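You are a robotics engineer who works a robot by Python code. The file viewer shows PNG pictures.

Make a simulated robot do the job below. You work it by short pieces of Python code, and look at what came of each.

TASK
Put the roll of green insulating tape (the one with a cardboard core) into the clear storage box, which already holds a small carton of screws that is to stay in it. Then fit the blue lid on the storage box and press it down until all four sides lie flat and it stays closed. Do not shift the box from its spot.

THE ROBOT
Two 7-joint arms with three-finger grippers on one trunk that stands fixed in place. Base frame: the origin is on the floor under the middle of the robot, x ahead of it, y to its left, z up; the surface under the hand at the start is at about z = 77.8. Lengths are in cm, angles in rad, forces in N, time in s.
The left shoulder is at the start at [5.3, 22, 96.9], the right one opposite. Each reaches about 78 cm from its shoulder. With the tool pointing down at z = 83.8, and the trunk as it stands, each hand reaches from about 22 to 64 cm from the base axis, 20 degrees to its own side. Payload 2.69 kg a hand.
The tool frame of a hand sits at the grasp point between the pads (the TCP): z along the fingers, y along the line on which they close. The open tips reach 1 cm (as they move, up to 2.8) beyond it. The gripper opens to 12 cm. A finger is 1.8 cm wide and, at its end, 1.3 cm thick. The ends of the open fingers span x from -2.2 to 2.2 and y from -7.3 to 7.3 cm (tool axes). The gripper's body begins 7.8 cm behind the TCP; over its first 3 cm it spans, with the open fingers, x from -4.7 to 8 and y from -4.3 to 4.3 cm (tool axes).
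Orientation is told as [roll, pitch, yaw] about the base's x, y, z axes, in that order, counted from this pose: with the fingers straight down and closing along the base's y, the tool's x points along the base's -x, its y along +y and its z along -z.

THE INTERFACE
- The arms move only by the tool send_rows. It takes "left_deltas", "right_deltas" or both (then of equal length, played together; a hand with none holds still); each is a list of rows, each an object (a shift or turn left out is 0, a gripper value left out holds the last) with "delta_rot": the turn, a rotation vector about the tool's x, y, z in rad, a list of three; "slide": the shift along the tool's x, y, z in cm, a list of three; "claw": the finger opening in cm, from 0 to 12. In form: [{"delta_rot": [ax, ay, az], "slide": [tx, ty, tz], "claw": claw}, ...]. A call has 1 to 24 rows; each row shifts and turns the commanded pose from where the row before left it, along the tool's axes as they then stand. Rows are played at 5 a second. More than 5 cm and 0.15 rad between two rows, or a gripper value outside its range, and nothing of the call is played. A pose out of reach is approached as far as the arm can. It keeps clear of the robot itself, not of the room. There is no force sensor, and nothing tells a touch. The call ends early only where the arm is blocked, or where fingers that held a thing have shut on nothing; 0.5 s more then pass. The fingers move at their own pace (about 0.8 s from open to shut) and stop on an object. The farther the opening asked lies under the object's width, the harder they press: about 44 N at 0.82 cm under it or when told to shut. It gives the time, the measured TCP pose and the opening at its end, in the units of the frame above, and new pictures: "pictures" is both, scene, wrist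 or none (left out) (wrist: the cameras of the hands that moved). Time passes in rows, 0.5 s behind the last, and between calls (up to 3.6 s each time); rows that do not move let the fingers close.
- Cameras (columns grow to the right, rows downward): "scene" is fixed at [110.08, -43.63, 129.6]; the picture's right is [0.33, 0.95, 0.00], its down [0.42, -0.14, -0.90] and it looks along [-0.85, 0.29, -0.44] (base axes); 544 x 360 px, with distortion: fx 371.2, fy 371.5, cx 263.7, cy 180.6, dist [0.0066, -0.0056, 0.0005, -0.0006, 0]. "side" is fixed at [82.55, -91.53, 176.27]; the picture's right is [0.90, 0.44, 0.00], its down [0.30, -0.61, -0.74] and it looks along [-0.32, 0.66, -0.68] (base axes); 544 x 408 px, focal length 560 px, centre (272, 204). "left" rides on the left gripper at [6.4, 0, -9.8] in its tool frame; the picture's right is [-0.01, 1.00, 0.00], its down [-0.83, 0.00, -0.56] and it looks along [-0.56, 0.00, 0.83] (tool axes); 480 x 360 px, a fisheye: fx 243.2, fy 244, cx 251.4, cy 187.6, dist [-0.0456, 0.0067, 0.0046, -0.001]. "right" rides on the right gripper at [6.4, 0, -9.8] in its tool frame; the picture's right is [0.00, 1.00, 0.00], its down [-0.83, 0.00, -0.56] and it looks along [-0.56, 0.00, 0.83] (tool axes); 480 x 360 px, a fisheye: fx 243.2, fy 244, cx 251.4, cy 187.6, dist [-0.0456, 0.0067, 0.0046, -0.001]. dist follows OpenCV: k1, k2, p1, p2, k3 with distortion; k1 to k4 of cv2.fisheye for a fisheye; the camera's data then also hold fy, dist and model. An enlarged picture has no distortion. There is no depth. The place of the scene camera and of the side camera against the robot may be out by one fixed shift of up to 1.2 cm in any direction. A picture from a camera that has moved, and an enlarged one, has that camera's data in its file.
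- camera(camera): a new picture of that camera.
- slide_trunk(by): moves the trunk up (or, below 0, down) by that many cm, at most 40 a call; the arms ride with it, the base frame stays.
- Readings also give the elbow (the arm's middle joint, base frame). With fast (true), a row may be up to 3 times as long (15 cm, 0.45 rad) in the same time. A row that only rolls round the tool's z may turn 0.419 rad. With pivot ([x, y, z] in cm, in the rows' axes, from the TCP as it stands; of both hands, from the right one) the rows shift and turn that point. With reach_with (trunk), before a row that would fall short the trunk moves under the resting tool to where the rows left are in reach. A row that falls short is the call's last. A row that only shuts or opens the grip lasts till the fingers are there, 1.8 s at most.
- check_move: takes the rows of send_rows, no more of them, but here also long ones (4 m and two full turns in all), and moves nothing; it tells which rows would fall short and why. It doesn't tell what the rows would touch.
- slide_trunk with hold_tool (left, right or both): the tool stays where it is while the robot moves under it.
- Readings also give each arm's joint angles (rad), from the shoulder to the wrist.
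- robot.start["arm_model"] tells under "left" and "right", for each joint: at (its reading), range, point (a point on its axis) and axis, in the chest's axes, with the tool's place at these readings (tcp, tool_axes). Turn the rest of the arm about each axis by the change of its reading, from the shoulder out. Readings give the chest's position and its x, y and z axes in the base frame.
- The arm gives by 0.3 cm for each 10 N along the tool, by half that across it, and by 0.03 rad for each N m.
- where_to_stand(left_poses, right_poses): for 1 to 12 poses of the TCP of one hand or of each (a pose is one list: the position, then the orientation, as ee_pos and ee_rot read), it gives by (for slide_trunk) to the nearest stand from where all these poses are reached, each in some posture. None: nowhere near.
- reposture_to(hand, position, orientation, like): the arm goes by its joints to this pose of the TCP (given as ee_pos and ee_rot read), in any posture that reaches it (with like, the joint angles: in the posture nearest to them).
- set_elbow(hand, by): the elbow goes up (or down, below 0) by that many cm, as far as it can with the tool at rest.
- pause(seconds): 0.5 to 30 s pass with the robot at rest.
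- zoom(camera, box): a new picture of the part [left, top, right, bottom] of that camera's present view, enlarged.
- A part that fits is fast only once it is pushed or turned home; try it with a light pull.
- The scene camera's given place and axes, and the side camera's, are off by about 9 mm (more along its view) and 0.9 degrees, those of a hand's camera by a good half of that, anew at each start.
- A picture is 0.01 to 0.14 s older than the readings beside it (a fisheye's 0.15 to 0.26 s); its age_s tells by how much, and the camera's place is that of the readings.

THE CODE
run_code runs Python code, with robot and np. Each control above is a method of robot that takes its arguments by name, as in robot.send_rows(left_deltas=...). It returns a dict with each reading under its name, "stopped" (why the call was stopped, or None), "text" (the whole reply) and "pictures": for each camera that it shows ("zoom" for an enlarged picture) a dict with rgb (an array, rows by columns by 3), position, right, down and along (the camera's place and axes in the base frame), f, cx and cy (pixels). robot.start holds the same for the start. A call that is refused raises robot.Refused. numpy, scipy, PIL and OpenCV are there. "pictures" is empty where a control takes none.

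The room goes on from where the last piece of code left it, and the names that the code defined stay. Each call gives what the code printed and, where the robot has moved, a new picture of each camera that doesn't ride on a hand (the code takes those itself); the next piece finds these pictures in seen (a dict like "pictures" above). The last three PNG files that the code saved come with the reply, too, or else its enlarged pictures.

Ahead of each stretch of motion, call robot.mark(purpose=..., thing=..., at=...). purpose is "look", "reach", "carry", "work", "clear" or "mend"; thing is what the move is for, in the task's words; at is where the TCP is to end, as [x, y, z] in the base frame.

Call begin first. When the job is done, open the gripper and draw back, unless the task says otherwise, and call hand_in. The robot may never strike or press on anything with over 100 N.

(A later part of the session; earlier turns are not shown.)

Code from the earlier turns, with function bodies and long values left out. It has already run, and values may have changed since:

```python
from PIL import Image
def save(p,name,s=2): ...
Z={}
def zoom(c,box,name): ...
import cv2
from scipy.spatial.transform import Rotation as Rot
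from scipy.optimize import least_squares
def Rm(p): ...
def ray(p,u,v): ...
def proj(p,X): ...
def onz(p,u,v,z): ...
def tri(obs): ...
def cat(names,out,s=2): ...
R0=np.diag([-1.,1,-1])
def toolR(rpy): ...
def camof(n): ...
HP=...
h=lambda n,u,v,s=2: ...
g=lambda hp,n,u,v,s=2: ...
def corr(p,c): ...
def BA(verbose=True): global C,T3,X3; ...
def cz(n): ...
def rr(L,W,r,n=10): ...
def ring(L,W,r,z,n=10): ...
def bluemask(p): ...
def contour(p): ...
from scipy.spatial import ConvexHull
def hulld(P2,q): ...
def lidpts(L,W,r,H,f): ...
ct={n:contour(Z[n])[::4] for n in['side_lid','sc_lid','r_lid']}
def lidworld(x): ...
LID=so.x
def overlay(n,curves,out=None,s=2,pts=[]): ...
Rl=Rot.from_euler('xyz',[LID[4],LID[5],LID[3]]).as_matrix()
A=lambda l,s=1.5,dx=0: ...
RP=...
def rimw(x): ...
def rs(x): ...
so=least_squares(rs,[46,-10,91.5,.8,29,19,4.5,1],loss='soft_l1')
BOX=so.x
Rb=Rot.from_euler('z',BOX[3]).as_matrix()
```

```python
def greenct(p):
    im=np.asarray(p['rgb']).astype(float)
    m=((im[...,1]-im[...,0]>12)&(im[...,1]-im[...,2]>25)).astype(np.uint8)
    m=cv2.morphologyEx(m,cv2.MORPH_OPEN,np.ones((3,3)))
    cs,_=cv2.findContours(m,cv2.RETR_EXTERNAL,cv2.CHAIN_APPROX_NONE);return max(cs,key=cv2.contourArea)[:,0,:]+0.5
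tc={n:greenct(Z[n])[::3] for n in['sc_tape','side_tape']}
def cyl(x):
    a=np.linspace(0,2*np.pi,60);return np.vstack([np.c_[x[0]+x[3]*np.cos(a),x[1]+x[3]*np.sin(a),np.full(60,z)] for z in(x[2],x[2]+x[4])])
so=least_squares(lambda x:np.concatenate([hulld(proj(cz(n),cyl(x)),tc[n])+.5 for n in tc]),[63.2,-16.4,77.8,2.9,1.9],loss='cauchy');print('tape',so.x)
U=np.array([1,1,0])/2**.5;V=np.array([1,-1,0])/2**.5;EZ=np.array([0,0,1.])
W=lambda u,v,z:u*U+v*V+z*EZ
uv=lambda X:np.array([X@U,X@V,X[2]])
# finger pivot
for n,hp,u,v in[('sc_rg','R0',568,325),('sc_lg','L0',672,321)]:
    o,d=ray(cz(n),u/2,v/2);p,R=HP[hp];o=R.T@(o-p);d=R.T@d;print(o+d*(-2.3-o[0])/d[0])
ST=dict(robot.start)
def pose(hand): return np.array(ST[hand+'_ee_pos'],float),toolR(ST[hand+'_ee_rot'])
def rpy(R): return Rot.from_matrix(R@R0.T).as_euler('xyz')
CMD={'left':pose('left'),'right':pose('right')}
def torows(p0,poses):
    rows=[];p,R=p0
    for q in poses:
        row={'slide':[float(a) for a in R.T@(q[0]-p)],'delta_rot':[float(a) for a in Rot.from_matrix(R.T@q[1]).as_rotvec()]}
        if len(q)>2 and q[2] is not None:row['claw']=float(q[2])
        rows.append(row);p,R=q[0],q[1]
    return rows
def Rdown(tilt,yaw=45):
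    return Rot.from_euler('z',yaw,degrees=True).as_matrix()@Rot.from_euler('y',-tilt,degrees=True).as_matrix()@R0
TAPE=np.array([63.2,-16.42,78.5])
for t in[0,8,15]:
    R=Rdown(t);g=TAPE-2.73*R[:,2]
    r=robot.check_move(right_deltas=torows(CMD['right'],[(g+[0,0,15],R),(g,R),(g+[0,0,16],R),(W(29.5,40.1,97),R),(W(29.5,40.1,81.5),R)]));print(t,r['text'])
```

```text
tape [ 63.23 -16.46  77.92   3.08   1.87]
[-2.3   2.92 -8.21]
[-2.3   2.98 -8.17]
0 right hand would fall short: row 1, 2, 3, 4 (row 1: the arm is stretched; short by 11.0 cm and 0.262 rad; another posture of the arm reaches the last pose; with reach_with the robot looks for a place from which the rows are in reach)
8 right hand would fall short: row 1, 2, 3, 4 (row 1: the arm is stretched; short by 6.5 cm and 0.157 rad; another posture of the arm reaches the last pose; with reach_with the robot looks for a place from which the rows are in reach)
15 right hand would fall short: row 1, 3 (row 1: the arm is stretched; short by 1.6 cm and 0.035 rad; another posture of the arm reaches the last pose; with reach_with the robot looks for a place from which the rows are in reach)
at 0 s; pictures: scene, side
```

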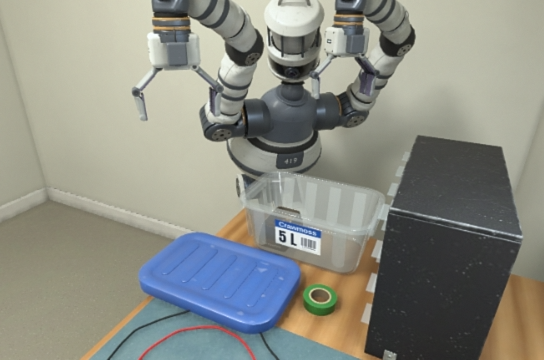

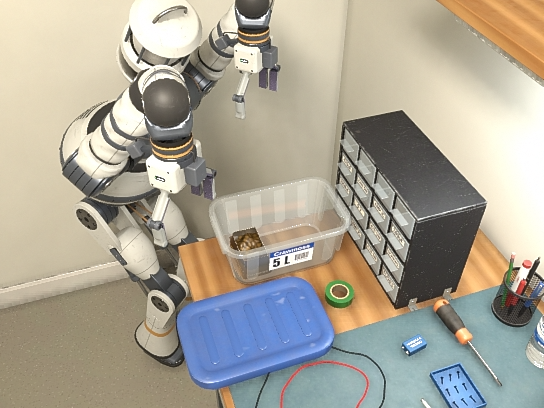

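```python
AM=robot.start['arm_model']
def fk(hand,q,st=None):
    st=st or ST;m=AM[hand];Rc=np.array(st['chest axes']).T;pc=np.array(st['chest position'])
    R=np.eye(3);t=np.zeros(3);pts=[]
    for i in range(7):
        a=np.array(m['axis'][i]);a=a/np.linalg.norm(a);p=np.array(m['point'][i]);pts.append(R@p+t)
        Ri=Rot.from_rotvec(a*(q[i]-m['at'][i])).as_matrix();t=t+R@(p-Ri@p);R=R@Ri
    return Rc@(R@np.array(m['tcp'])+t)+pc,Rc@R@np.array(m['tool_axes']).T,np.array(pts)@Rc.T+pc
print(fk('right',ST['right_joint angles']))
def ik(hand,p,R,q0,w=0.02,st=None):
    rg=np.array(AM[hand]['range'])
    def f(q):
        a,B,_=fk(hand,q,st);return np.r_[a-p,30*Rot.from_matrix(B@R.T).as_rotvec(),w*(q-q0)]
    s=least_squares(f,np.clip(q0,rg[:,0]+.011,rg[:,1]-.011),bounds=(rg[:,0]+.01,rg[:,1]-.01),max_nfev=60);return s.x,np.linalg.norm(s.fun[:6])
def Rside(pitch=0,up=1,yaw=45):
    d=np.array([np.cos(np.radians(yaw)),np.sin(np.radians(yaw)),0]);a=np.radians(pitch)
    z=d*np.cos(a)-EZ*np.sin(a);y=up*(EZ*np.cos(a)+d*np.sin(a));return np.stack([np.cross(y,z),y,z],1)
rng=np.random.default_rng(0);rg=np.array(AM['right']['range'])
for up in(1,-1):
  for nm,p,R in[('grasp',W(-3,59.14,79.1),Rside(0,up)),('place',W(8.8,40.1,93.7),Rside(6,up))]:
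    print(up,nm);sol=[]
    for k in range(14):
        q,e=ik('right',p,R,rng.uniform(rg[:,0],rg[:,1]))
        if e<.05:sol.append(q)
    for q in sorted(sol,key=lambda q:fk('right',q)[2][3][2]):print('  ',q,'elbow',fk('right',q)[2][3])
```

```text
(array([ 39.83, -36.37, 110.  ]), array([[-1., -0., -0.],
       [-0.,  1.,  0.],
       [ 0.,  0., -1.]]), array([[  5.25, -15.48,  96.89],
       [  5.25, -22.08,  96.89],
       [ 10.43, -20.33, 103.71],
       [ 23.41, -18.92, 119.61],
       [ 29.35, -23.26, 124.88],
       [ 39.86, -36.39, 132.04],
       [ 39.86, -36.39, 126.54]]))
1 grasp
   [ 2.96  2.02  0.49  1.46 -0.22 -1.12 -0.27] elbow [  0.33 -48.92  86.33]
   [ 2.5   1.77  0.59  1.46  0.25 -1.12 -0.6 ] elbow [  2.51 -50.94  92.88]
   [ 1.63  1.67  1.26  1.46 -2.64  1.18  2.37] elbow [  4.81 -51.33  96.14]
   [ 1.38  1.66  1.48  1.46  0.53 -1.2  -0.8 ] elbow [  5.21 -51.34  96.59]
   [ 1.11  1.66  1.72  1.46 -2.57  1.21  2.32] elbow [  5.65 -51.34  97.05]
   [ 1.03  1.66  1.8   1.46 -2.56  1.21  2.31] elbow [  5.79 -51.33  97.19]
   [ 0.06  1.77  2.56  1.46 -2.33  1.33  2.17] elbow [  9.07 -50.94  99.84]
   [ 2.96  1.27 -0.49  1.46  0.96 -1.43 -1.05] elbow [ 11.74 -50.27 101.27]
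   [ 2.47  0.88 -0.6   1.46 -1.68  1.88  1.92] elbow [ 21.99 -45.5  102.1 ]
   [ 2.75  1.12 -0.49  1.46  1.15 -1.58 -1.14] elbow [ 15.48 -48.93 102.41]
1 place
-1 grasp
   [ 0.71  0.41 -2.07  1.46 -1.47 -1.88 -2.76] elbow [ 12.69 -36.    72.25]
   [ 0.28  0.71 -2.42  1.46  2.2   1.41  0.2 ] elbow [  3.41 -42.42  75.93]
   [-0.64  1.37 -2.56  1.46  0.25 -1.12  2.54] elbow [  2.49 -50.93  92.87]
   [ 1.28  1.66  1.57  1.46  0.55 -1.2   2.34] elbow [  5.35 -51.34  96.77]
   [ 1.02  1.67  1.81  1.46  0.58 -1.22  2.31] elbow [  5.8  -51.33  97.23]
   [ 0.06  1.77  2.56  1.46  0.81 -1.33  2.17] elbow [  9.09 -50.93  99.87]
   [ 2.86  1.21 -0.48  1.46  1.04 -1.49  2.05] elbow [ 13.28 -49.77 101.87]
   [ 2.8   1.16 -0.48  1.46  1.11 -1.54  2.02] elbow [ 14.55 -49.3  102.23]
   [ 2.7   1.08 -0.5   1.46  1.21 -1.63  1.98] elbow [ 16.68 -48.4  102.59]
-1 place
at 0 s; pictures: none, as the robot has not moved
```

```python
from scipy.interpolate import PchipInterpolator
def path(start,wps,n=None,vmax=4.0,wmax=0.125,ease=(1,1)):
    P_=[start[0]]+[w[0] for w in wps];R_=[start[1]]+[w[1] for w in wps]
    d=[max(np.linalg.norm(P_[i+1]-P_[i])/vmax,Rot.from_matrix(R_[i].T@R_[i+1]).magnitude()/wmax,1e-3) for i in range(len(wps))]
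    s=np.r_[0,np.cumsum(d)];Rm_=R_[len(R_)//2]
    Y=np.array([np.r_[p,Rot.from_matrix(R@Rm_.T).as_rotvec()] for p,R in zip(P_,R_)])
    f=PchipInterpolator(s,Y)
    n=n or int(np.ceil(s[-1]+1.2*sum(ease)))
    w=np.ones(n);k=np.arange(n)+.5
    if ease[0]:w=np.minimum(w,k/2.2)
    if ease[1]:w=np.minimum(w,k[::-1]/2.6)
    ss=np.cumsum(w)/w.sum()*s[-1]
    return [[y[:3],Rot.from_rotvec(y[3:]).as_matrix()@Rm_,None] for y in f(np.minimum(ss,s[-1]))]
def check(hand,ps,start=None):
    rows=torows(start or CMD[hand],ps)
    print(len(rows),'rows; max step',round(max(np.linalg.norm(r['slide']) for r in rows),2),round(max(np.linalg.norm(r['delta_rot']) for r in rows),3))
    print(robot.check_move(**{hand+'_deltas':rows})['text'])
def go(right=None,left=None,pictures=None):
    global ST
    kw={}
    if right:kw['right_deltas']=torows(CMD['right'],right)
    if left:kw['left_deltas']=torows(CMD['left'],left)
    if pictures:kw['pictures']=pictures
    r=robot.send_rows(**kw);ST={**ST,**r}
    for hnd,ps in(('right',right),('left',left)):
        if ps:
            CMD[hnd]=(ps[-1][0],ps[-1][1]);p,R=pose(hnd)
            print(hnd,'t',r['t'],'uvz',uv(p),'err',uv(p-CMD[hnd][0]),np.degrees(Rot.from_matrix(R@CMD[hnd][1].T).as_rotvec()),'grip',r[hnd+'_grip_width'],'q',r[hnd+'_joint angles'],'elbow',r[hnd+'_elbow'])
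    if r['stopped']:print('STOPPED',r['text']);raise RuntimeError(r['stopped'])
    return r
q=np.array([2.96,1.27,-0.49,1.46,0.96,-1.43,-1.05])
for yaw,dv in[(52,2),(55,2.7),(58,3.5)]:
    for nm,p,R in[('pre',W(-8,59.14+dv+.8,79.1),Rside(0,1,yaw)),('grasp',W(-3.1,59.14+dv,79.1),Rside(0,1,yaw)),('up',W(-3.1,60+dv,97),Rside(0,1,yaw)),('place',W(8.8,40.1+dv,93.7),Rside(6,1,yaw)),('back',W(5,40.1+dv,93.7),Rside(6,1,yaw))]:
        q1,e=ik('right',p,R,q);print(yaw,nm,q1,round(e,2),fk('right',q1)[2][3])
TAPE=np.array([63.23,-16.46,78.75])
Rg=Rdown(16);G=TAPE-2.7*Rg[:,2];print(uv(G))
ps=path(CMD['right'],[(W(22,57.8,96),Rdown(16,42)),(W(30.6,57.3,87),Rg),(G+[0,0,2.5]+0.2*V-0.3*U,Rg)])
for i,p_ in enumerate(ps):
    if i>=2:p_[2]=8.4
check('right',ps+[[G,Rg,None]])
q=np.array(ST['right_joint angles'])
for p_ in ps+[[G,Rg,None]]:
    q,e=ik('right',p_[0],p_[1],q);print(uv(p_[0]),q,round(e,2),fk('right',q)[2][3])
```

```text
52 pre [ 2.96  1.62 -0.    1.08  0.34 -1.5  -0.59] 0.87 [  6.55 -51.16  93.92]
52 grasp [ 2.57  1.28 -0.07  1.18  0.86 -1.56 -0.89] 0.0 [ 13.75 -50.03  98.56]
52 up [ 2.96  0.72 -0.88  1.35  1.4  -1.96 -0.77] 0.0 [ 19.13 -42.86 112.1 ]
52 place [ 2.96  0.07 -0.9   2.41  1.51 -1.94 -1.38] 0.0 [ 24.18 -26.37 118.78]
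52 back [ 2.96  0.16 -1.02  2.39  1.36 -1.98 -1.44] 0.0 [ 23.64 -29.09 118.54]
55 pre [ 2.2   1.17 -0.07  0.84  1.11 -1.91 -0.84] 0.0 [ 16.62 -49.02  95.89]
55 grasp [ 2.38  1.2  -0.    1.05  0.94 -1.69 -0.87] 0.0 [ 16.13 -49.23  97.8 ]
55 up [ 2.96  0.79 -0.79  1.24  1.32 -1.94 -0.7 ] 0.0 [ 18.4  -44.19 110.82]
55 place [ 2.96  0.1  -0.88  2.33  1.47 -1.93 -1.35] 0.0 [ 24.12 -27.24 118.64]
55 back [ 2.96  0.18 -1.    2.32  1.34 -1.98 -1.41] 0.0 [ 23.58 -29.71 118.37]
58 pre [ 1.96  1.15  0.13  0.62  1.14 -2.   -0.73] 0.0 [ 17.31 -48.47  93.08]
58 grasp [ 2.19  1.19  0.22  0.89  0.89 -1.75 -0.78] 0.0 [ 16.81 -48.94  95.87]
58 up [ 2.96  0.89 -0.64  1.1   1.19 -1.9  -0.6 ] 0.0 [ 17.35 -45.81 109.  ]
58 place [ 2.96  0.14 -0.86  2.25  1.44 -1.92 -1.31] 0.0 [ 24.04 -28.22 118.46]
58 back [ 2.96  0.21 -0.97  2.24  1.31 -1.97 -1.37] 0.0 [ 23.5  -30.44 118.17]
[32.33 56.35 81.35]
14 rows; max step 3.95 0.168
every row is in reach
[  3.29  54.05 109.8 ] [ 2.96 -0.21 -1.3   1.04  0.77 -1.96 -0.91] 0.0 [ 23.48 -18.74 119.52]
[  5.46  54.75 108.52] [ 2.95 -0.22 -1.25  1.07  0.81 -1.91 -0.99] 0.0 [ 23.75 -18.26 119.23]
[  8.58  55.65 106.53] [ 2.93 -0.24 -1.19  1.1   0.88 -1.83 -1.09] 0.0 [ 24.25 -17.7  118.7 ]
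[ 11.64  56.38 104.41] [ 2.9  -0.25 -1.13  1.12  0.94 -1.75 -1.18] 0.0 [ 24.9  -17.28 118.02]
[ 14.62  56.96 102.18] [ 2.87 -0.26 -1.07  1.12  0.99 -1.69 -1.25] 0.0 [ 25.72 -16.98 117.16]
[17.54 57.4  99.85] [ 2.82 -0.27 -1.03  1.11  1.04 -1.63 -1.3 ] 0.0 [ 26.67 -16.75 116.08]
[20.38 57.69 97.44] [ 2.76 -0.27 -0.99  1.07  1.08 -1.58 -1.32] 0.0 [ 27.75 -16.55 114.75]
[23.18 57.86 94.95] [ 2.7  -0.27 -0.96  1.01  1.11 -1.54 -1.29] 0.0 [ 28.92 -16.41 113.13]
[26.12 57.92 92.31] [ 2.62 -0.27 -0.94  0.92  1.13 -1.5  -1.24] 0.0 [ 30.16 -16.45 111.17]
[28.85 57.74 89.47] [ 2.54 -0.27 -0.92  0.83  1.15 -1.46 -1.19] 0.0 [ 31.24 -16.43 109.07]
[30.86 57.19 86.52] [ 2.47 -0.29 -0.9   0.8   1.16 -1.4  -1.16] 0.0 [ 31.87 -15.9  107.33]
[31.77 56.73 84.53] [ 2.44 -0.31 -0.89  0.8   1.18 -1.36 -1.15] 0.0 [ 32.08 -15.33 106.39]
[32.03 56.55 83.85] [ 2.43 -0.32 -0.89  0.81  1.18 -1.35 -1.15] 0.0 [ 32.13 -15.12 106.09]
[32.33 56.35 81.35] [ 2.4  -0.33 -0.88  0.84  1.19 -1.3  -1.17] 0.0 [ 32.33 -14.66 105.09]
at 0 s; pictures: scene, side
```

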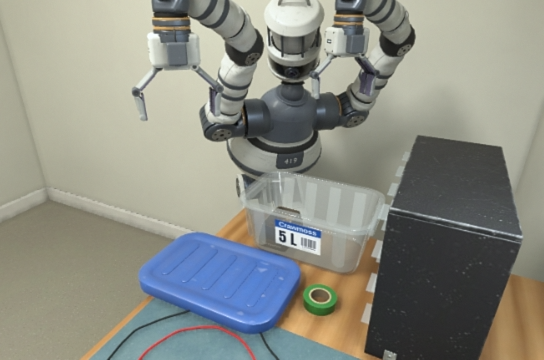

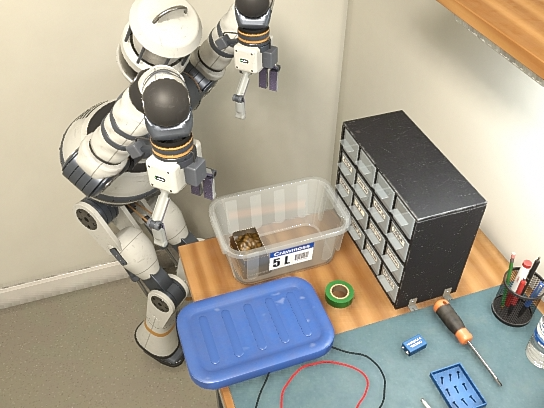

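```python
ps=path(CMD['right'],[(W(22,57.8,96),Rdown(14,36)),(W(30.6,57.4,87),Rg),(G+[0,0,2.5]+0.2*V-0.3*U,Rg)],n=14)
for i,p_ in enumerate(ps):
    if i>=2:p_[2]=8.4
check('right',ps)
robot.mark(purpose='reach',thing='roll of green insulating tape',at=[float(a) for a in G])
r=go(ps,pictures='wrist')
Z['r1']=r['pictures']['right']
overlay('r1',[cyl([63.23,-16.46,77.9,3.08,1.87])[60:],ring(*BOX[4:7],0)@Rb.T+BOX[:3]])
zoom('scene',[260,220,390,330],'sc_t1');zoom('side',[280,220,390,325],'side_t1');cat(['sc_t1','side_t1'],'a.png',1.3)
import os;os.utime('r1_o.png')
```

```text
14 rows; max step 3.59 0.118
every row is in reach
right t 3.2 uvz [32.07 56.46 83.76] err [ 0.04 -0.09 -0.09] [0.19 0.05 0.25] grip 8.39 q [2.442, -0.312, -0.857, 0.824, 1.155, -1.332, -1.161] elbow [32.28, -15.17, 106.17]
sc_t1 (358, 544, 3) {'position': array([110.08, -43.63, 129.6 ]), 'right': array([0.33, 0.95, 0.  ]), 'down': array([ 0.42, -0.14, -0.9 ]), 'along': array([-0.85,  0.29, -0.44]), 'f': 1212.6, 'cx': 71.7, 'cy': -128.7, 'age_s': 0.095}
side_t1 (408, 544, 3) {'position': array([ 82.55, -91.53, 176.27]), 'right': array([0.9 , 0.44, 0.  ]), 'down': array([ 0.3 , -0.61, -0.74]), 'along': array([-0.32,  0.66, -0.68]), 'f': 2177.9, 'cx': 27.2, 'cy': -62.2, 'age_s': 0.1}
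at 3 s; pictures: scene, side, side_t1.png, a.png, r1_o.png
```

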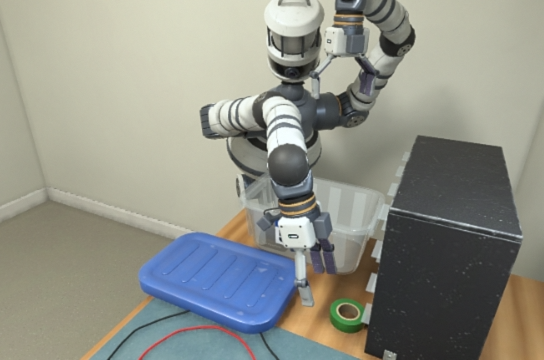

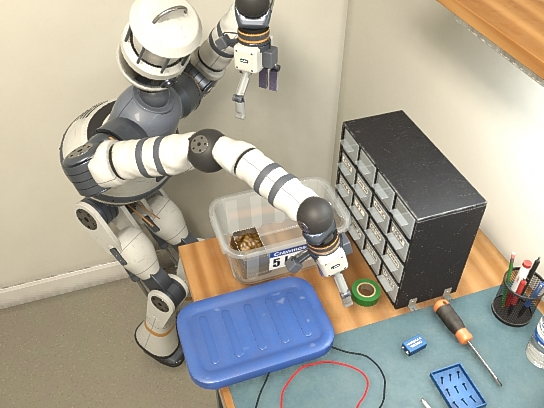

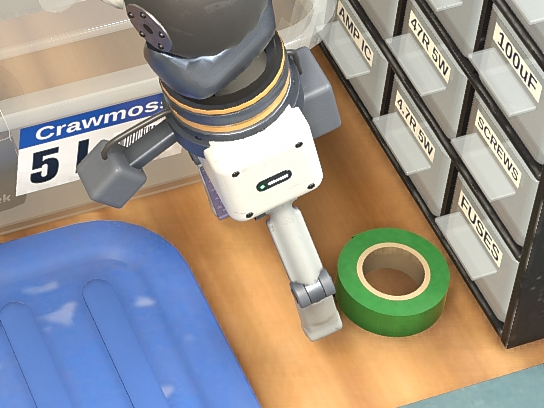

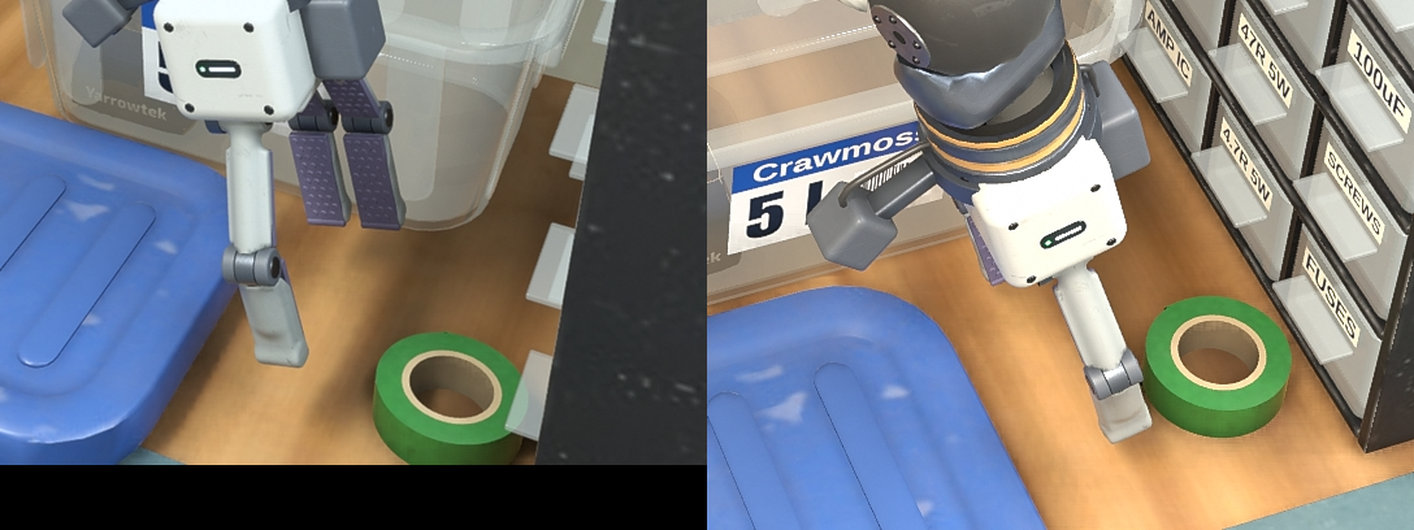

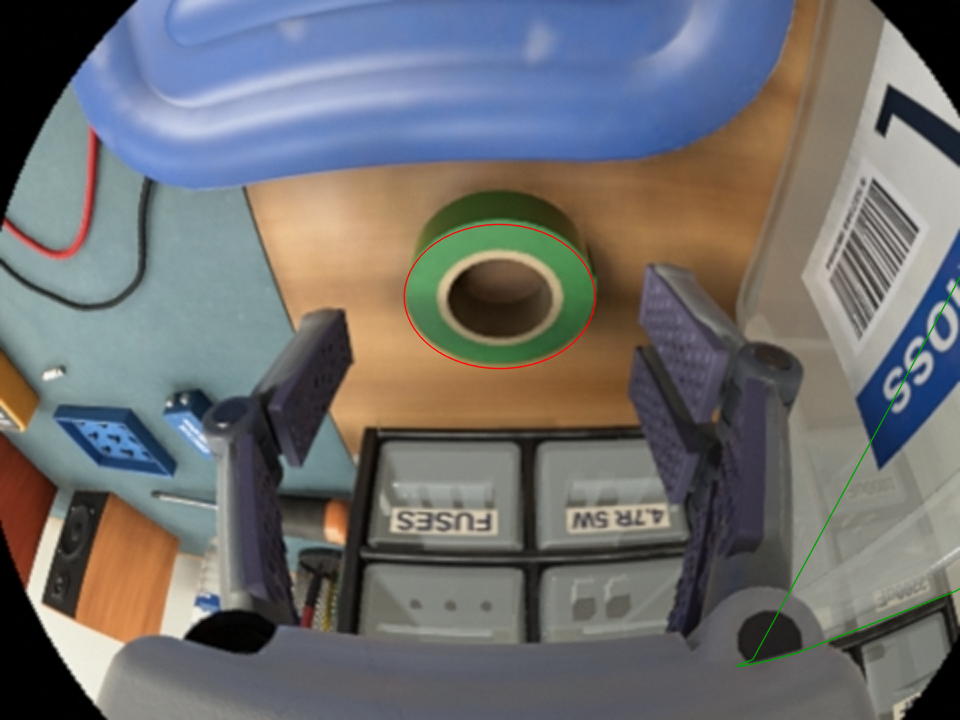

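```python
r=robot.camera(camera='right');Z['r2']=r['pictures']['right'];print(r.get('t'),r['text'][:300])
def zoom(c,box,name):
    r=robot.zoom(camera=c,box=box); p=r['pictures']['zoom']; Z[name]=p; return p
zoom('scene',[312,285,382,345],'sc_tape2');zoom('side',[332,262,402,322],'side_tape2');zoom('right',[170,110,290,230],'r_tape2')
tc={n:greenct(Z[n])[::3] for n in['sc_tape2','side_tape2','r_tape2']}
so=least_squares(lambda x:np.concatenate([hulld(proj(cz(n),cyl(x)),tc[n])+.5 for n in tc]),[68,-14,77.8,3.05,1.9],loss='soft_l1');so=least_squares(lambda x:np.concatenate([hulld(proj(cz(n),cyl(x)),tc[n])+.5 for n in tc]),so.x,loss='cauchy');TP2=so.x;print('tape',so.x,uv(so.x[:3]))
overlay('r2',[cyl(TP2)[60:]])
Z['side2']=robot.camera(camera='side')['pictures']['side']
overlay('side2',[cyl(TP2)[60:],ring(*BOX[4:7],0)@Rb.T+BOX[:3],ring(*LID[6:9],LID[9])@Rl.T+LID[:3]])
zoom('scene',[345,140,425,335],'sc_h');zoom('right',[170,190,350,330],'r_h');cat(['sc_h','r_h'],'a.png',2)
```

```text
None taken
tape [ 67.85 -13.35  77.99   3.55   0.12] [38.53 57.42 77.99]
at 3 s; pictures: r2_o.png, side2_o.png
```

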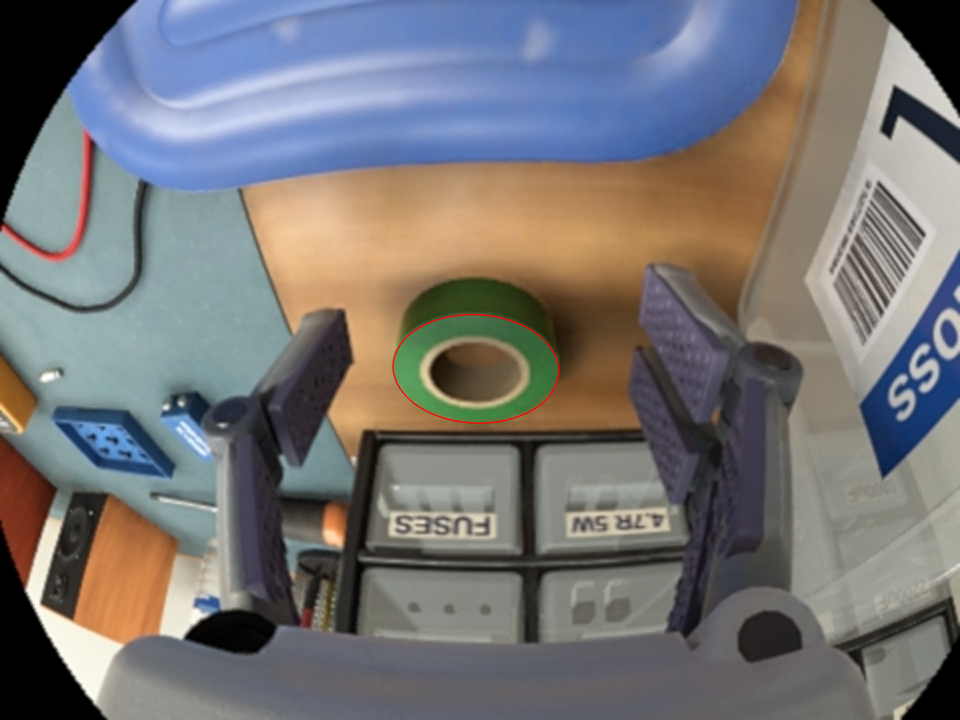

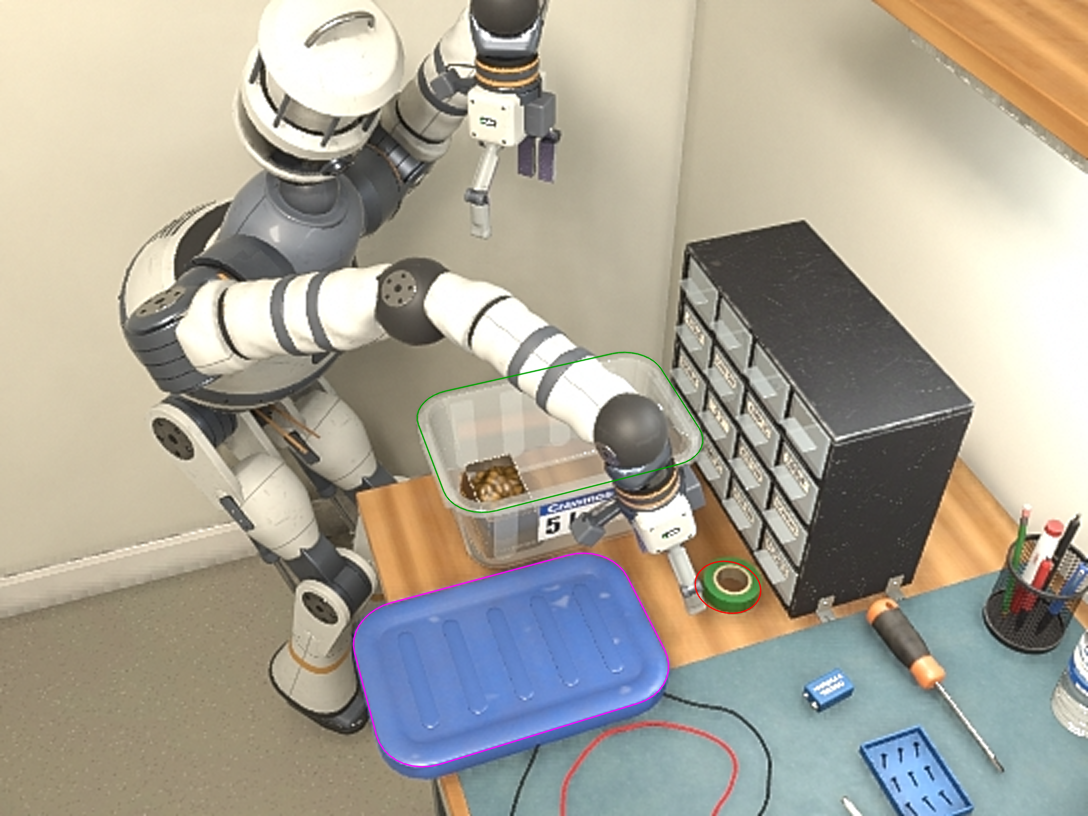

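```python
for names in (['sc_tape2','side_tape2'],['r_tape2'],list(tc)):
    so=least_squares(lambda x:np.concatenate([hulld(proj(cz(n),cyl([x[0],x[1],77.88,3.06,1.9])),tc[n])+.5 for n in names]),[68,-13.5],loss='cauchy');TP2=np.array([*so.x,77.88,3.06,1.9]);print(names,so.x,uv(TP2[:3]))
def lineuv(u,z,v0=31,v1=63):return np.array([W(u,v,z) for v in np.linspace(v0,v1,30)])
overlay('r_tape2',[cyl(TP2)[60:],cyl(TP2)[:60]],s=1.5)
zoom('side',[335,150,425,310],'side_h')
cat(['sc_h','side_h'],'a.png',1.7);save(Z['r_h'],'b.png',2)
```

```text
['sc_tape2', 'side_tape2'] [ 68.25 -13.5 ] [38.71 57.8  77.88]
['r_tape2'] [ 66.4  -14.65] [36.59 57.31 77.88]
['sc_tape2', 'side_tape2', 'r_tape2'] [ 68.24 -13.51] [38.7  57.8  77.88]
at 3 s; pictures: r_tape2_o.png, a.png, b.png
```

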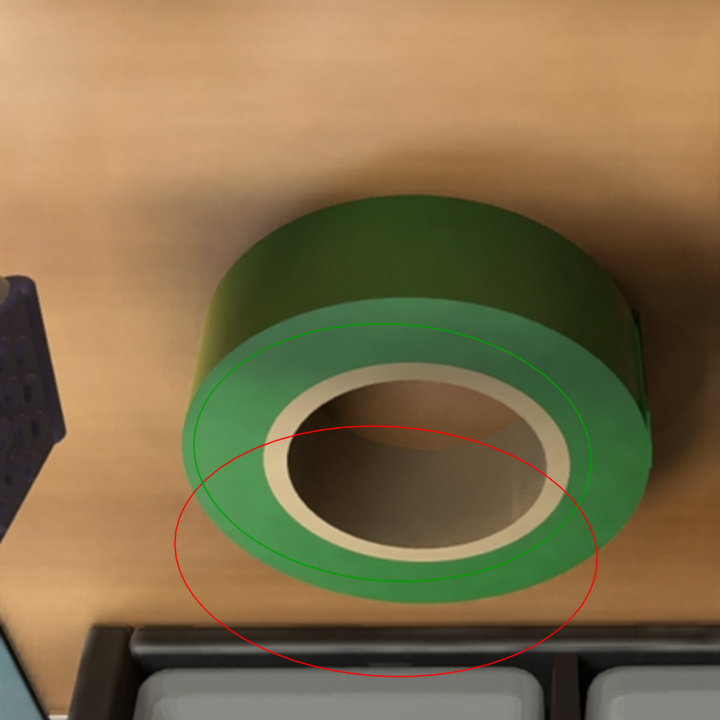

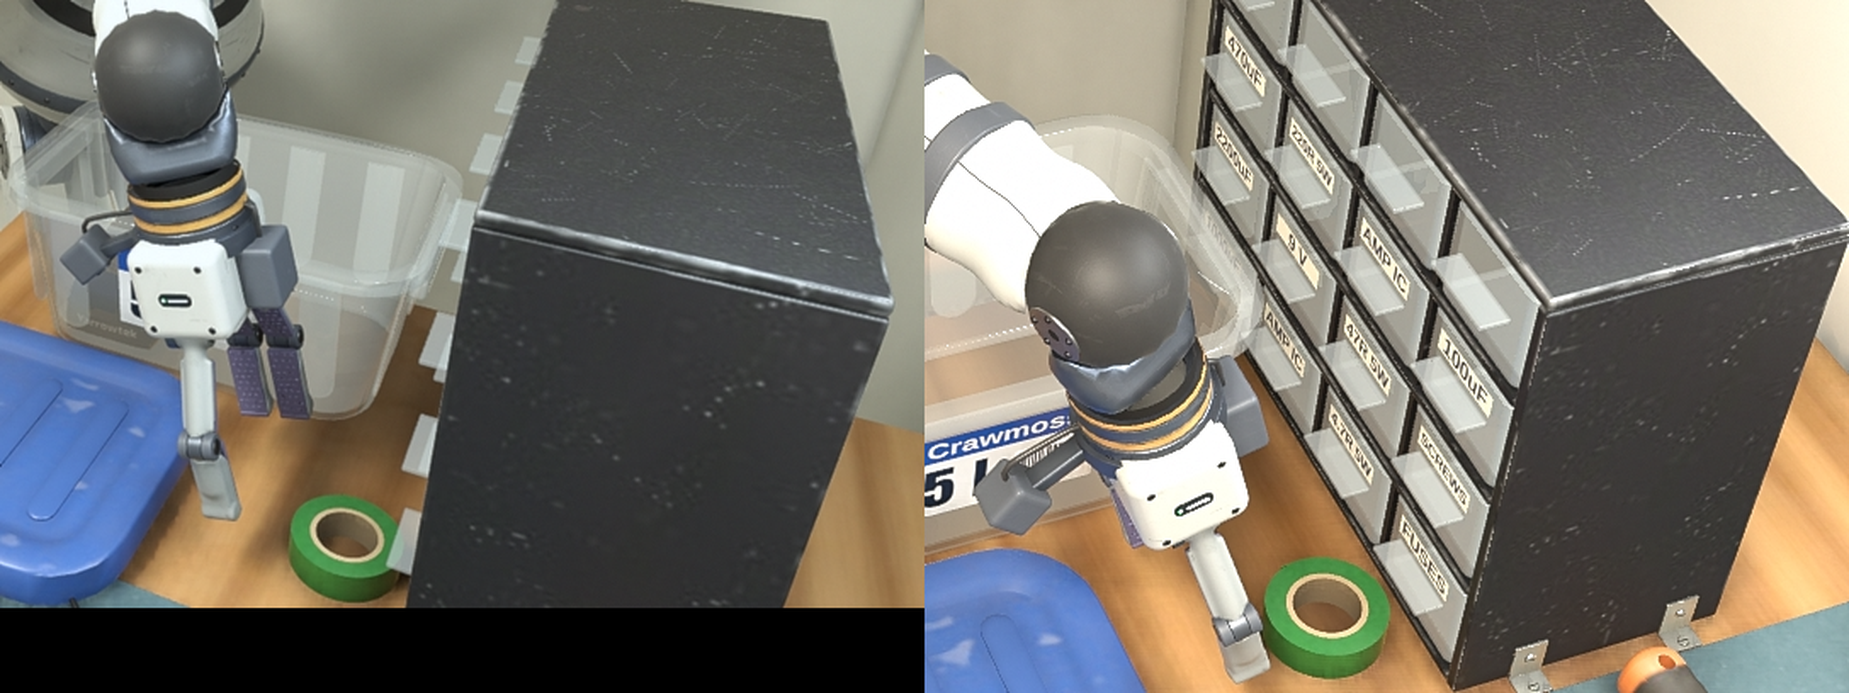

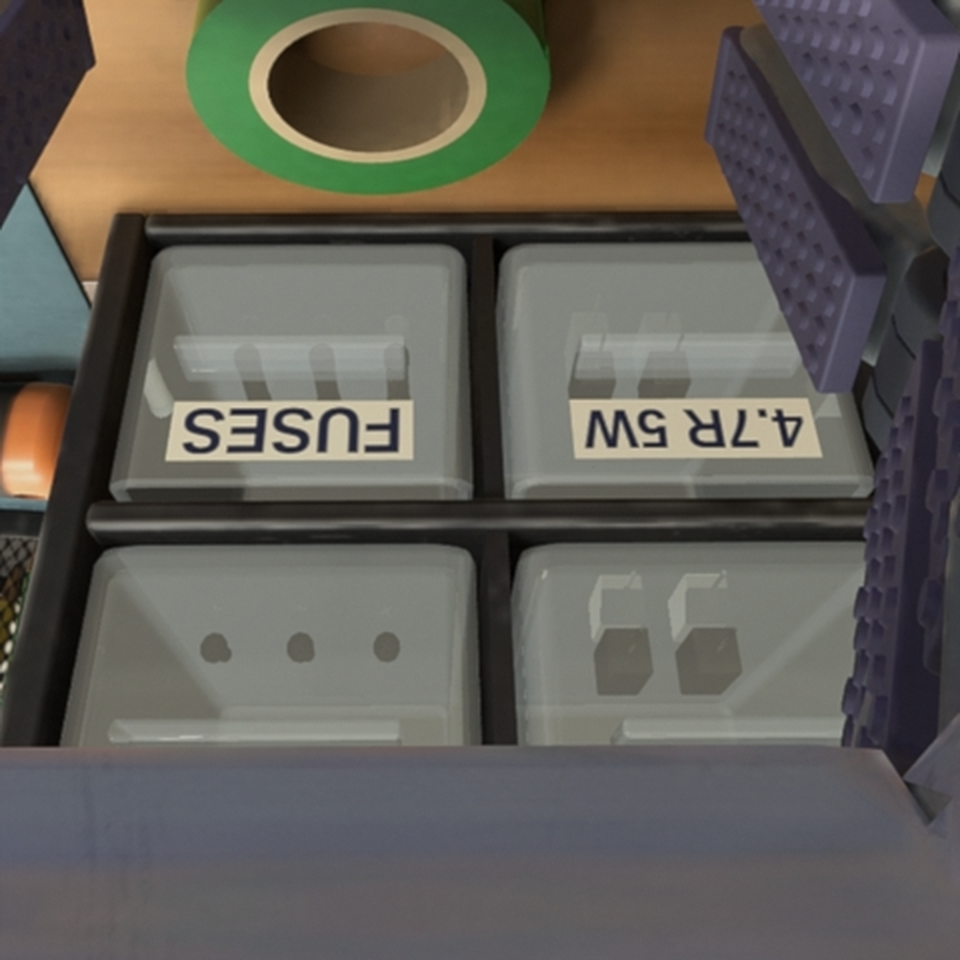

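```python
r=robot.pause(seconds=0.5);ST={**ST,**r};print(r['t'])
def meas_tape():
    global TP2
    zoom('scene',[312,285,392,350],'sc_tape2');zoom('side',[332,257,412,322],'side_tape2');zoom('right',[170,120,290,240],'r_tape2')
    tc={n:greenct(Z[n])[::3] for n in['sc_tape2','side_tape2','r_tape2']}
    for names in (['sc_tape2'],['side_tape2'],['r_tape2'],list(tc)):
        f=lambda x:np.concatenate([hulld(proj(cz(n),cyl([x[0],x[1],77.88,3.06,1.9])),tc[n])+.5 for n in names])
        so=least_squares(f,[68,-13.5],loss='soft_l1');so=least_squares(f,so.x,loss='cauchy');TP2=np.array([*so.x,77.88,3.06,1.9]);print(names,so.x,uv(TP2[:3]))
    for n in tc:overlay(n,[cyl(TP2)[60:],cyl(TP2)[:60]],s=1.5)
meas_tape()
```

```text
3.9
['sc_tape2'] [ 68.28 -13.48] [38.75 57.81 77.88]
['side_tape2'] [ 68.32 -13.45] [38.79 57.82 77.88]
['r_tape2'] [ 68.41 -13.43] [38.87 57.87 77.88]
['sc_tape2', 'side_tape2', 'r_tape2'] [ 68.3  -13.46] [38.78 57.81 77.88]
at 4 s; pictures: scene, side, sc_tape2_o.png, side_tape2_o.png, r_tape2_o.png
```

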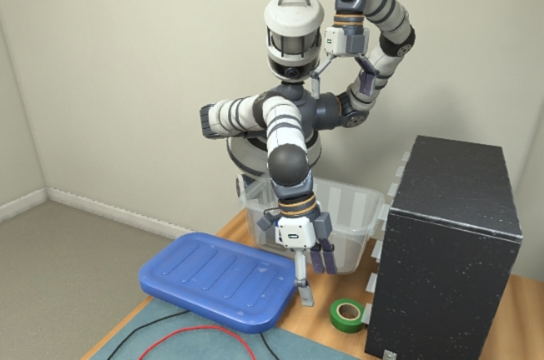

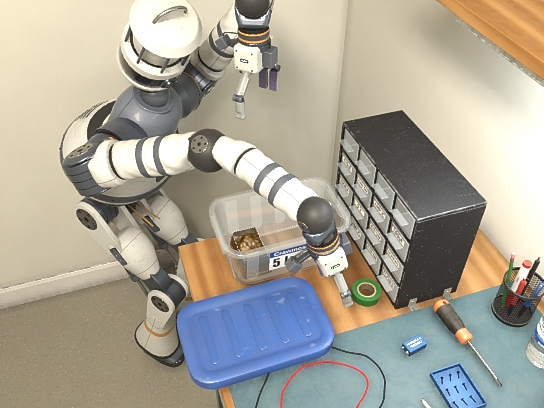

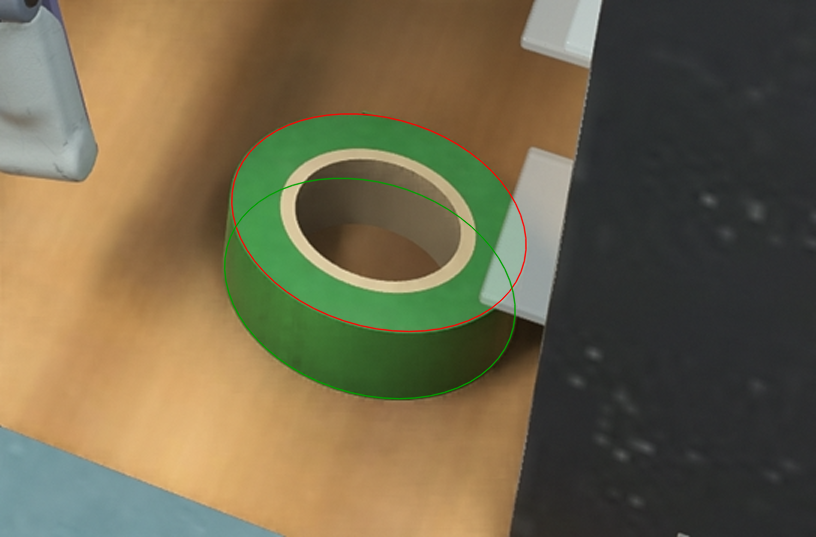

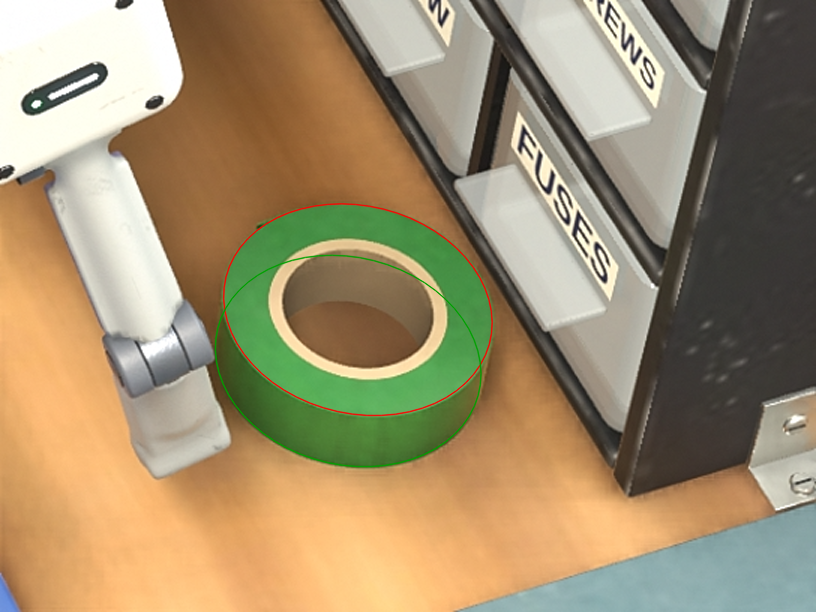

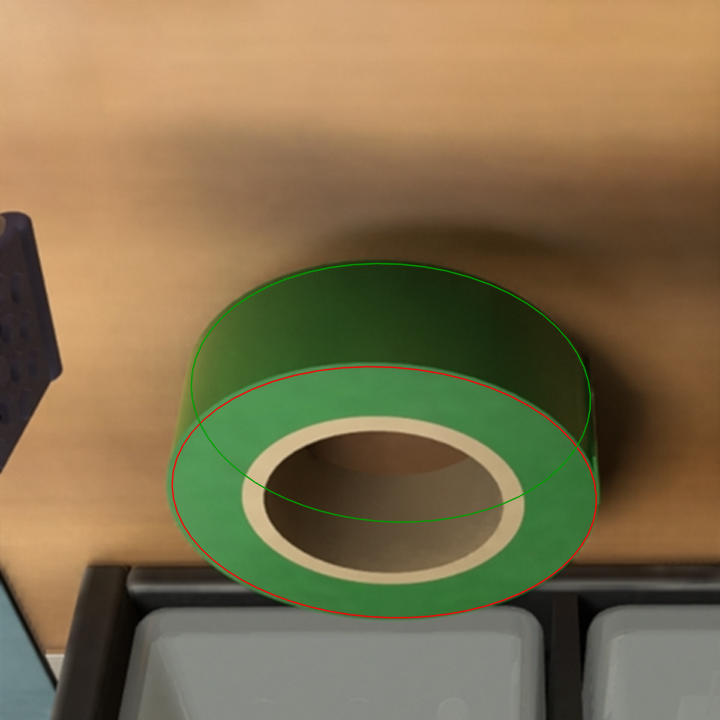

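```python
for a,b in[((481,301),(545,330)),((532,148),(455,181))]:
    X,e=tri([(cz('sc_tape2'),a[0]/1.5,a[1]/1.5),(cz('side_tape2'),b[0]/1.5,b[1]/1.5)]);print('handle',uv(X),e)
print(ST['chest position'])
Rg=Rdown(27);G=W(38.92,57.84,79.05)-2.7*Rg[:,2];print(uv(G),G)
R1=Rdown(25)
ps=path(CMD['right'],[(W(37.2,57.84,80.8)-2.7*R1[:,2],R1),(G,Rg)],n=6)
lift=path((G,Rg),[(G-2.2*U+0.9*EZ,Rg),(G-6.5*U+8*EZ,Rg),(W(28.5,55,97),Rdown(25)),(W(28.3,47,98),Rdown(17)),(W(28.8,40.6,94),Rdown(8)),(W(29,40.1,86),Rdown(5))])
check('right',ps);check('right',[ps[-1]]+lift)
q=np.array(ST['right_joint angles'])
for p_ in ps+lift:
    q,e=ik('right',p_[0],p_[1],q);print(uv(p_[0]+2.7*p_[1][:,2]),q,round(e,2),fk('right',q)[2][3])
```

```text
handle [41.52 61.14 81.84] [0.01, 0.01]
handle [41.51 56.69 81.96] [0.01, 0.01]
[3.47, -0.06, 97.78]
[37.69 57.84 81.46] [ 67.55 -14.25  81.46]
6 rows; max step 1.71 0.061
every row is in reach
15 rows; max step 6.28 0.192
every row is in reach
[33.23 56.74 81.26] [ 2.44 -0.3  -0.85  0.8   1.16 -1.33 -1.15] 0.0 [ 32.21 -15.51 106.16]
[34.55 57.22 81.22] [ 2.42 -0.27 -0.84  0.75  1.19 -1.3  -1.15] 0.0 [ 32.53 -16.2  105.7 ]
[36.32 57.69 81.  ] [ 2.39 -0.24 -0.82  0.69  1.22 -1.27 -1.13] 0.0 [ 32.96 -17.05 104.84]
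[37.83 57.89 80.41] [ 2.34 -0.22 -0.81  0.61  1.24 -1.24 -1.11] 0.0 [ 33.37 -17.71 103.72]
[38.66 57.87 79.42] [ 2.31 -0.21 -0.81  0.57  1.25 -1.21 -1.09] 0.0 [ 33.61 -17.94 102.79]
[38.92 57.84 79.05] [ 2.3  -0.21 -0.8   0.56  1.25 -1.21 -1.09] 0.0 [ 33.69 -18.02 102.45]
[38.07 57.84 79.31] [ 2.34 -0.23 -0.79  0.66  1.26 -1.2  -1.15] 0.0 [ 33.34 -17.32 103.57]
[36.06 57.87 80.5 ] [ 2.42 -0.26 -0.78  0.83  1.28 -1.2  -1.25] 0.0 [ 32.55 -16.46 105.8 ]
[33.89 58.17 83.58] [ 2.51 -0.26 -0.79  0.92  1.27 -1.25 -1.3 ] 0.0 [ 31.67 -16.49 108.17]
[32.41 57.83 87.07] [ 2.59 -0.27 -0.8   0.97  1.25 -1.31 -1.31] 0.0 [ 30.62 -16.36 110.29]
[31.32 56.73 90.92] [ 2.67 -0.29 -0.83  1.    1.23 -1.39 -1.29] 0.0 [ 29.35 -15.78 112.23]
[30.07 55.45 94.13] [ 2.74 -0.31 -0.85  1.02  1.2  -1.46 -1.27] 0.0 [ 28.08 -15.23 113.86]
[29.05 53.1  95.02] [ 2.81 -0.38 -0.85  1.12  1.17 -1.48 -1.28] 0.0 [ 26.51 -13.26 114.95]
[29.06 48.9  95.39] [ 2.96 -0.39 -0.59  1.18  0.94 -1.41 -1.16] 0.31 [ 23.83 -12.44 117.32]
[29.08 45.11 95.02] [ 2.96 -0.39 -0.48  1.09  0.8  -1.46 -1.01] 2.07 [ 23.9  -12.19 117.14]
[29.13 41.5  92.8 ] [ 2.96 -0.39 -0.29  1.06  0.61 -1.45 -0.85] 3.22 [ 23.95 -11.73 116.87]
[29.2  40.42 90.06] [ 2.96 -0.39 -0.18  1.13  0.51 -1.36 -0.79] 3.03 [ 23.93 -11.44 116.73]
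[29.23 40.17 86.62] [ 2.96 -0.39 -0.1   1.24  0.46 -1.24 -0.77] 2.33 [ 23.91 -11.24 116.64]
[29.24 40.1  84.18] [ 2.96 -0.39 -0.06  1.33  0.44 -1.13 -0.77] 1.72 [ 23.89 -11.13 116.6 ]
[29.24 40.1  83.31] [ 2.96 -0.39 -0.05  1.36  0.44 -1.1  -0.78] 1.49 [ 23.88 -11.1  116.59]
at 4 s; pictures: scene, side
```

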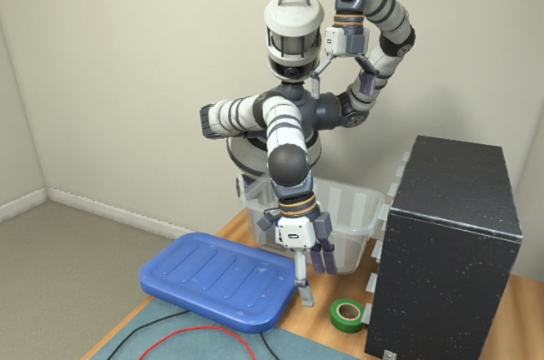

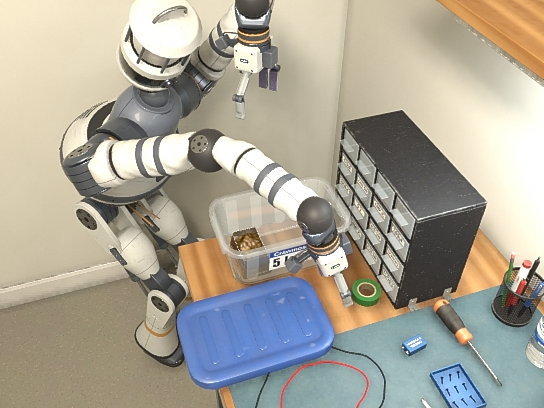

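```python
robot.mark(purpose='reach',thing='roll of green insulating tape',at=[float(a) for a in G])
r=go(ps+[[G,Rg,5.4]])
Z['r3']=robot.camera(camera='right')['pictures']['right'];save(Z['r3'],'b.png')
zoom('scene',[290,255,400,345],'sc_t1');zoom('side',[315,235,415,320],'side_t1');cat(['sc_t1','side_t1'],'a.png',1.4)
```

```text
right t 6.9 uvz [37.65 57.87 81.37] err [-0.05  0.03 -0.09] [0.1  0.12 0.17] grip 6.07 q [2.297, -0.199, -0.784, 0.552, 1.23, -1.204, -1.089] elbow [33.72, -18.21, 102.32]
at 7 s; pictures: scene, side, b.png, a.png
```

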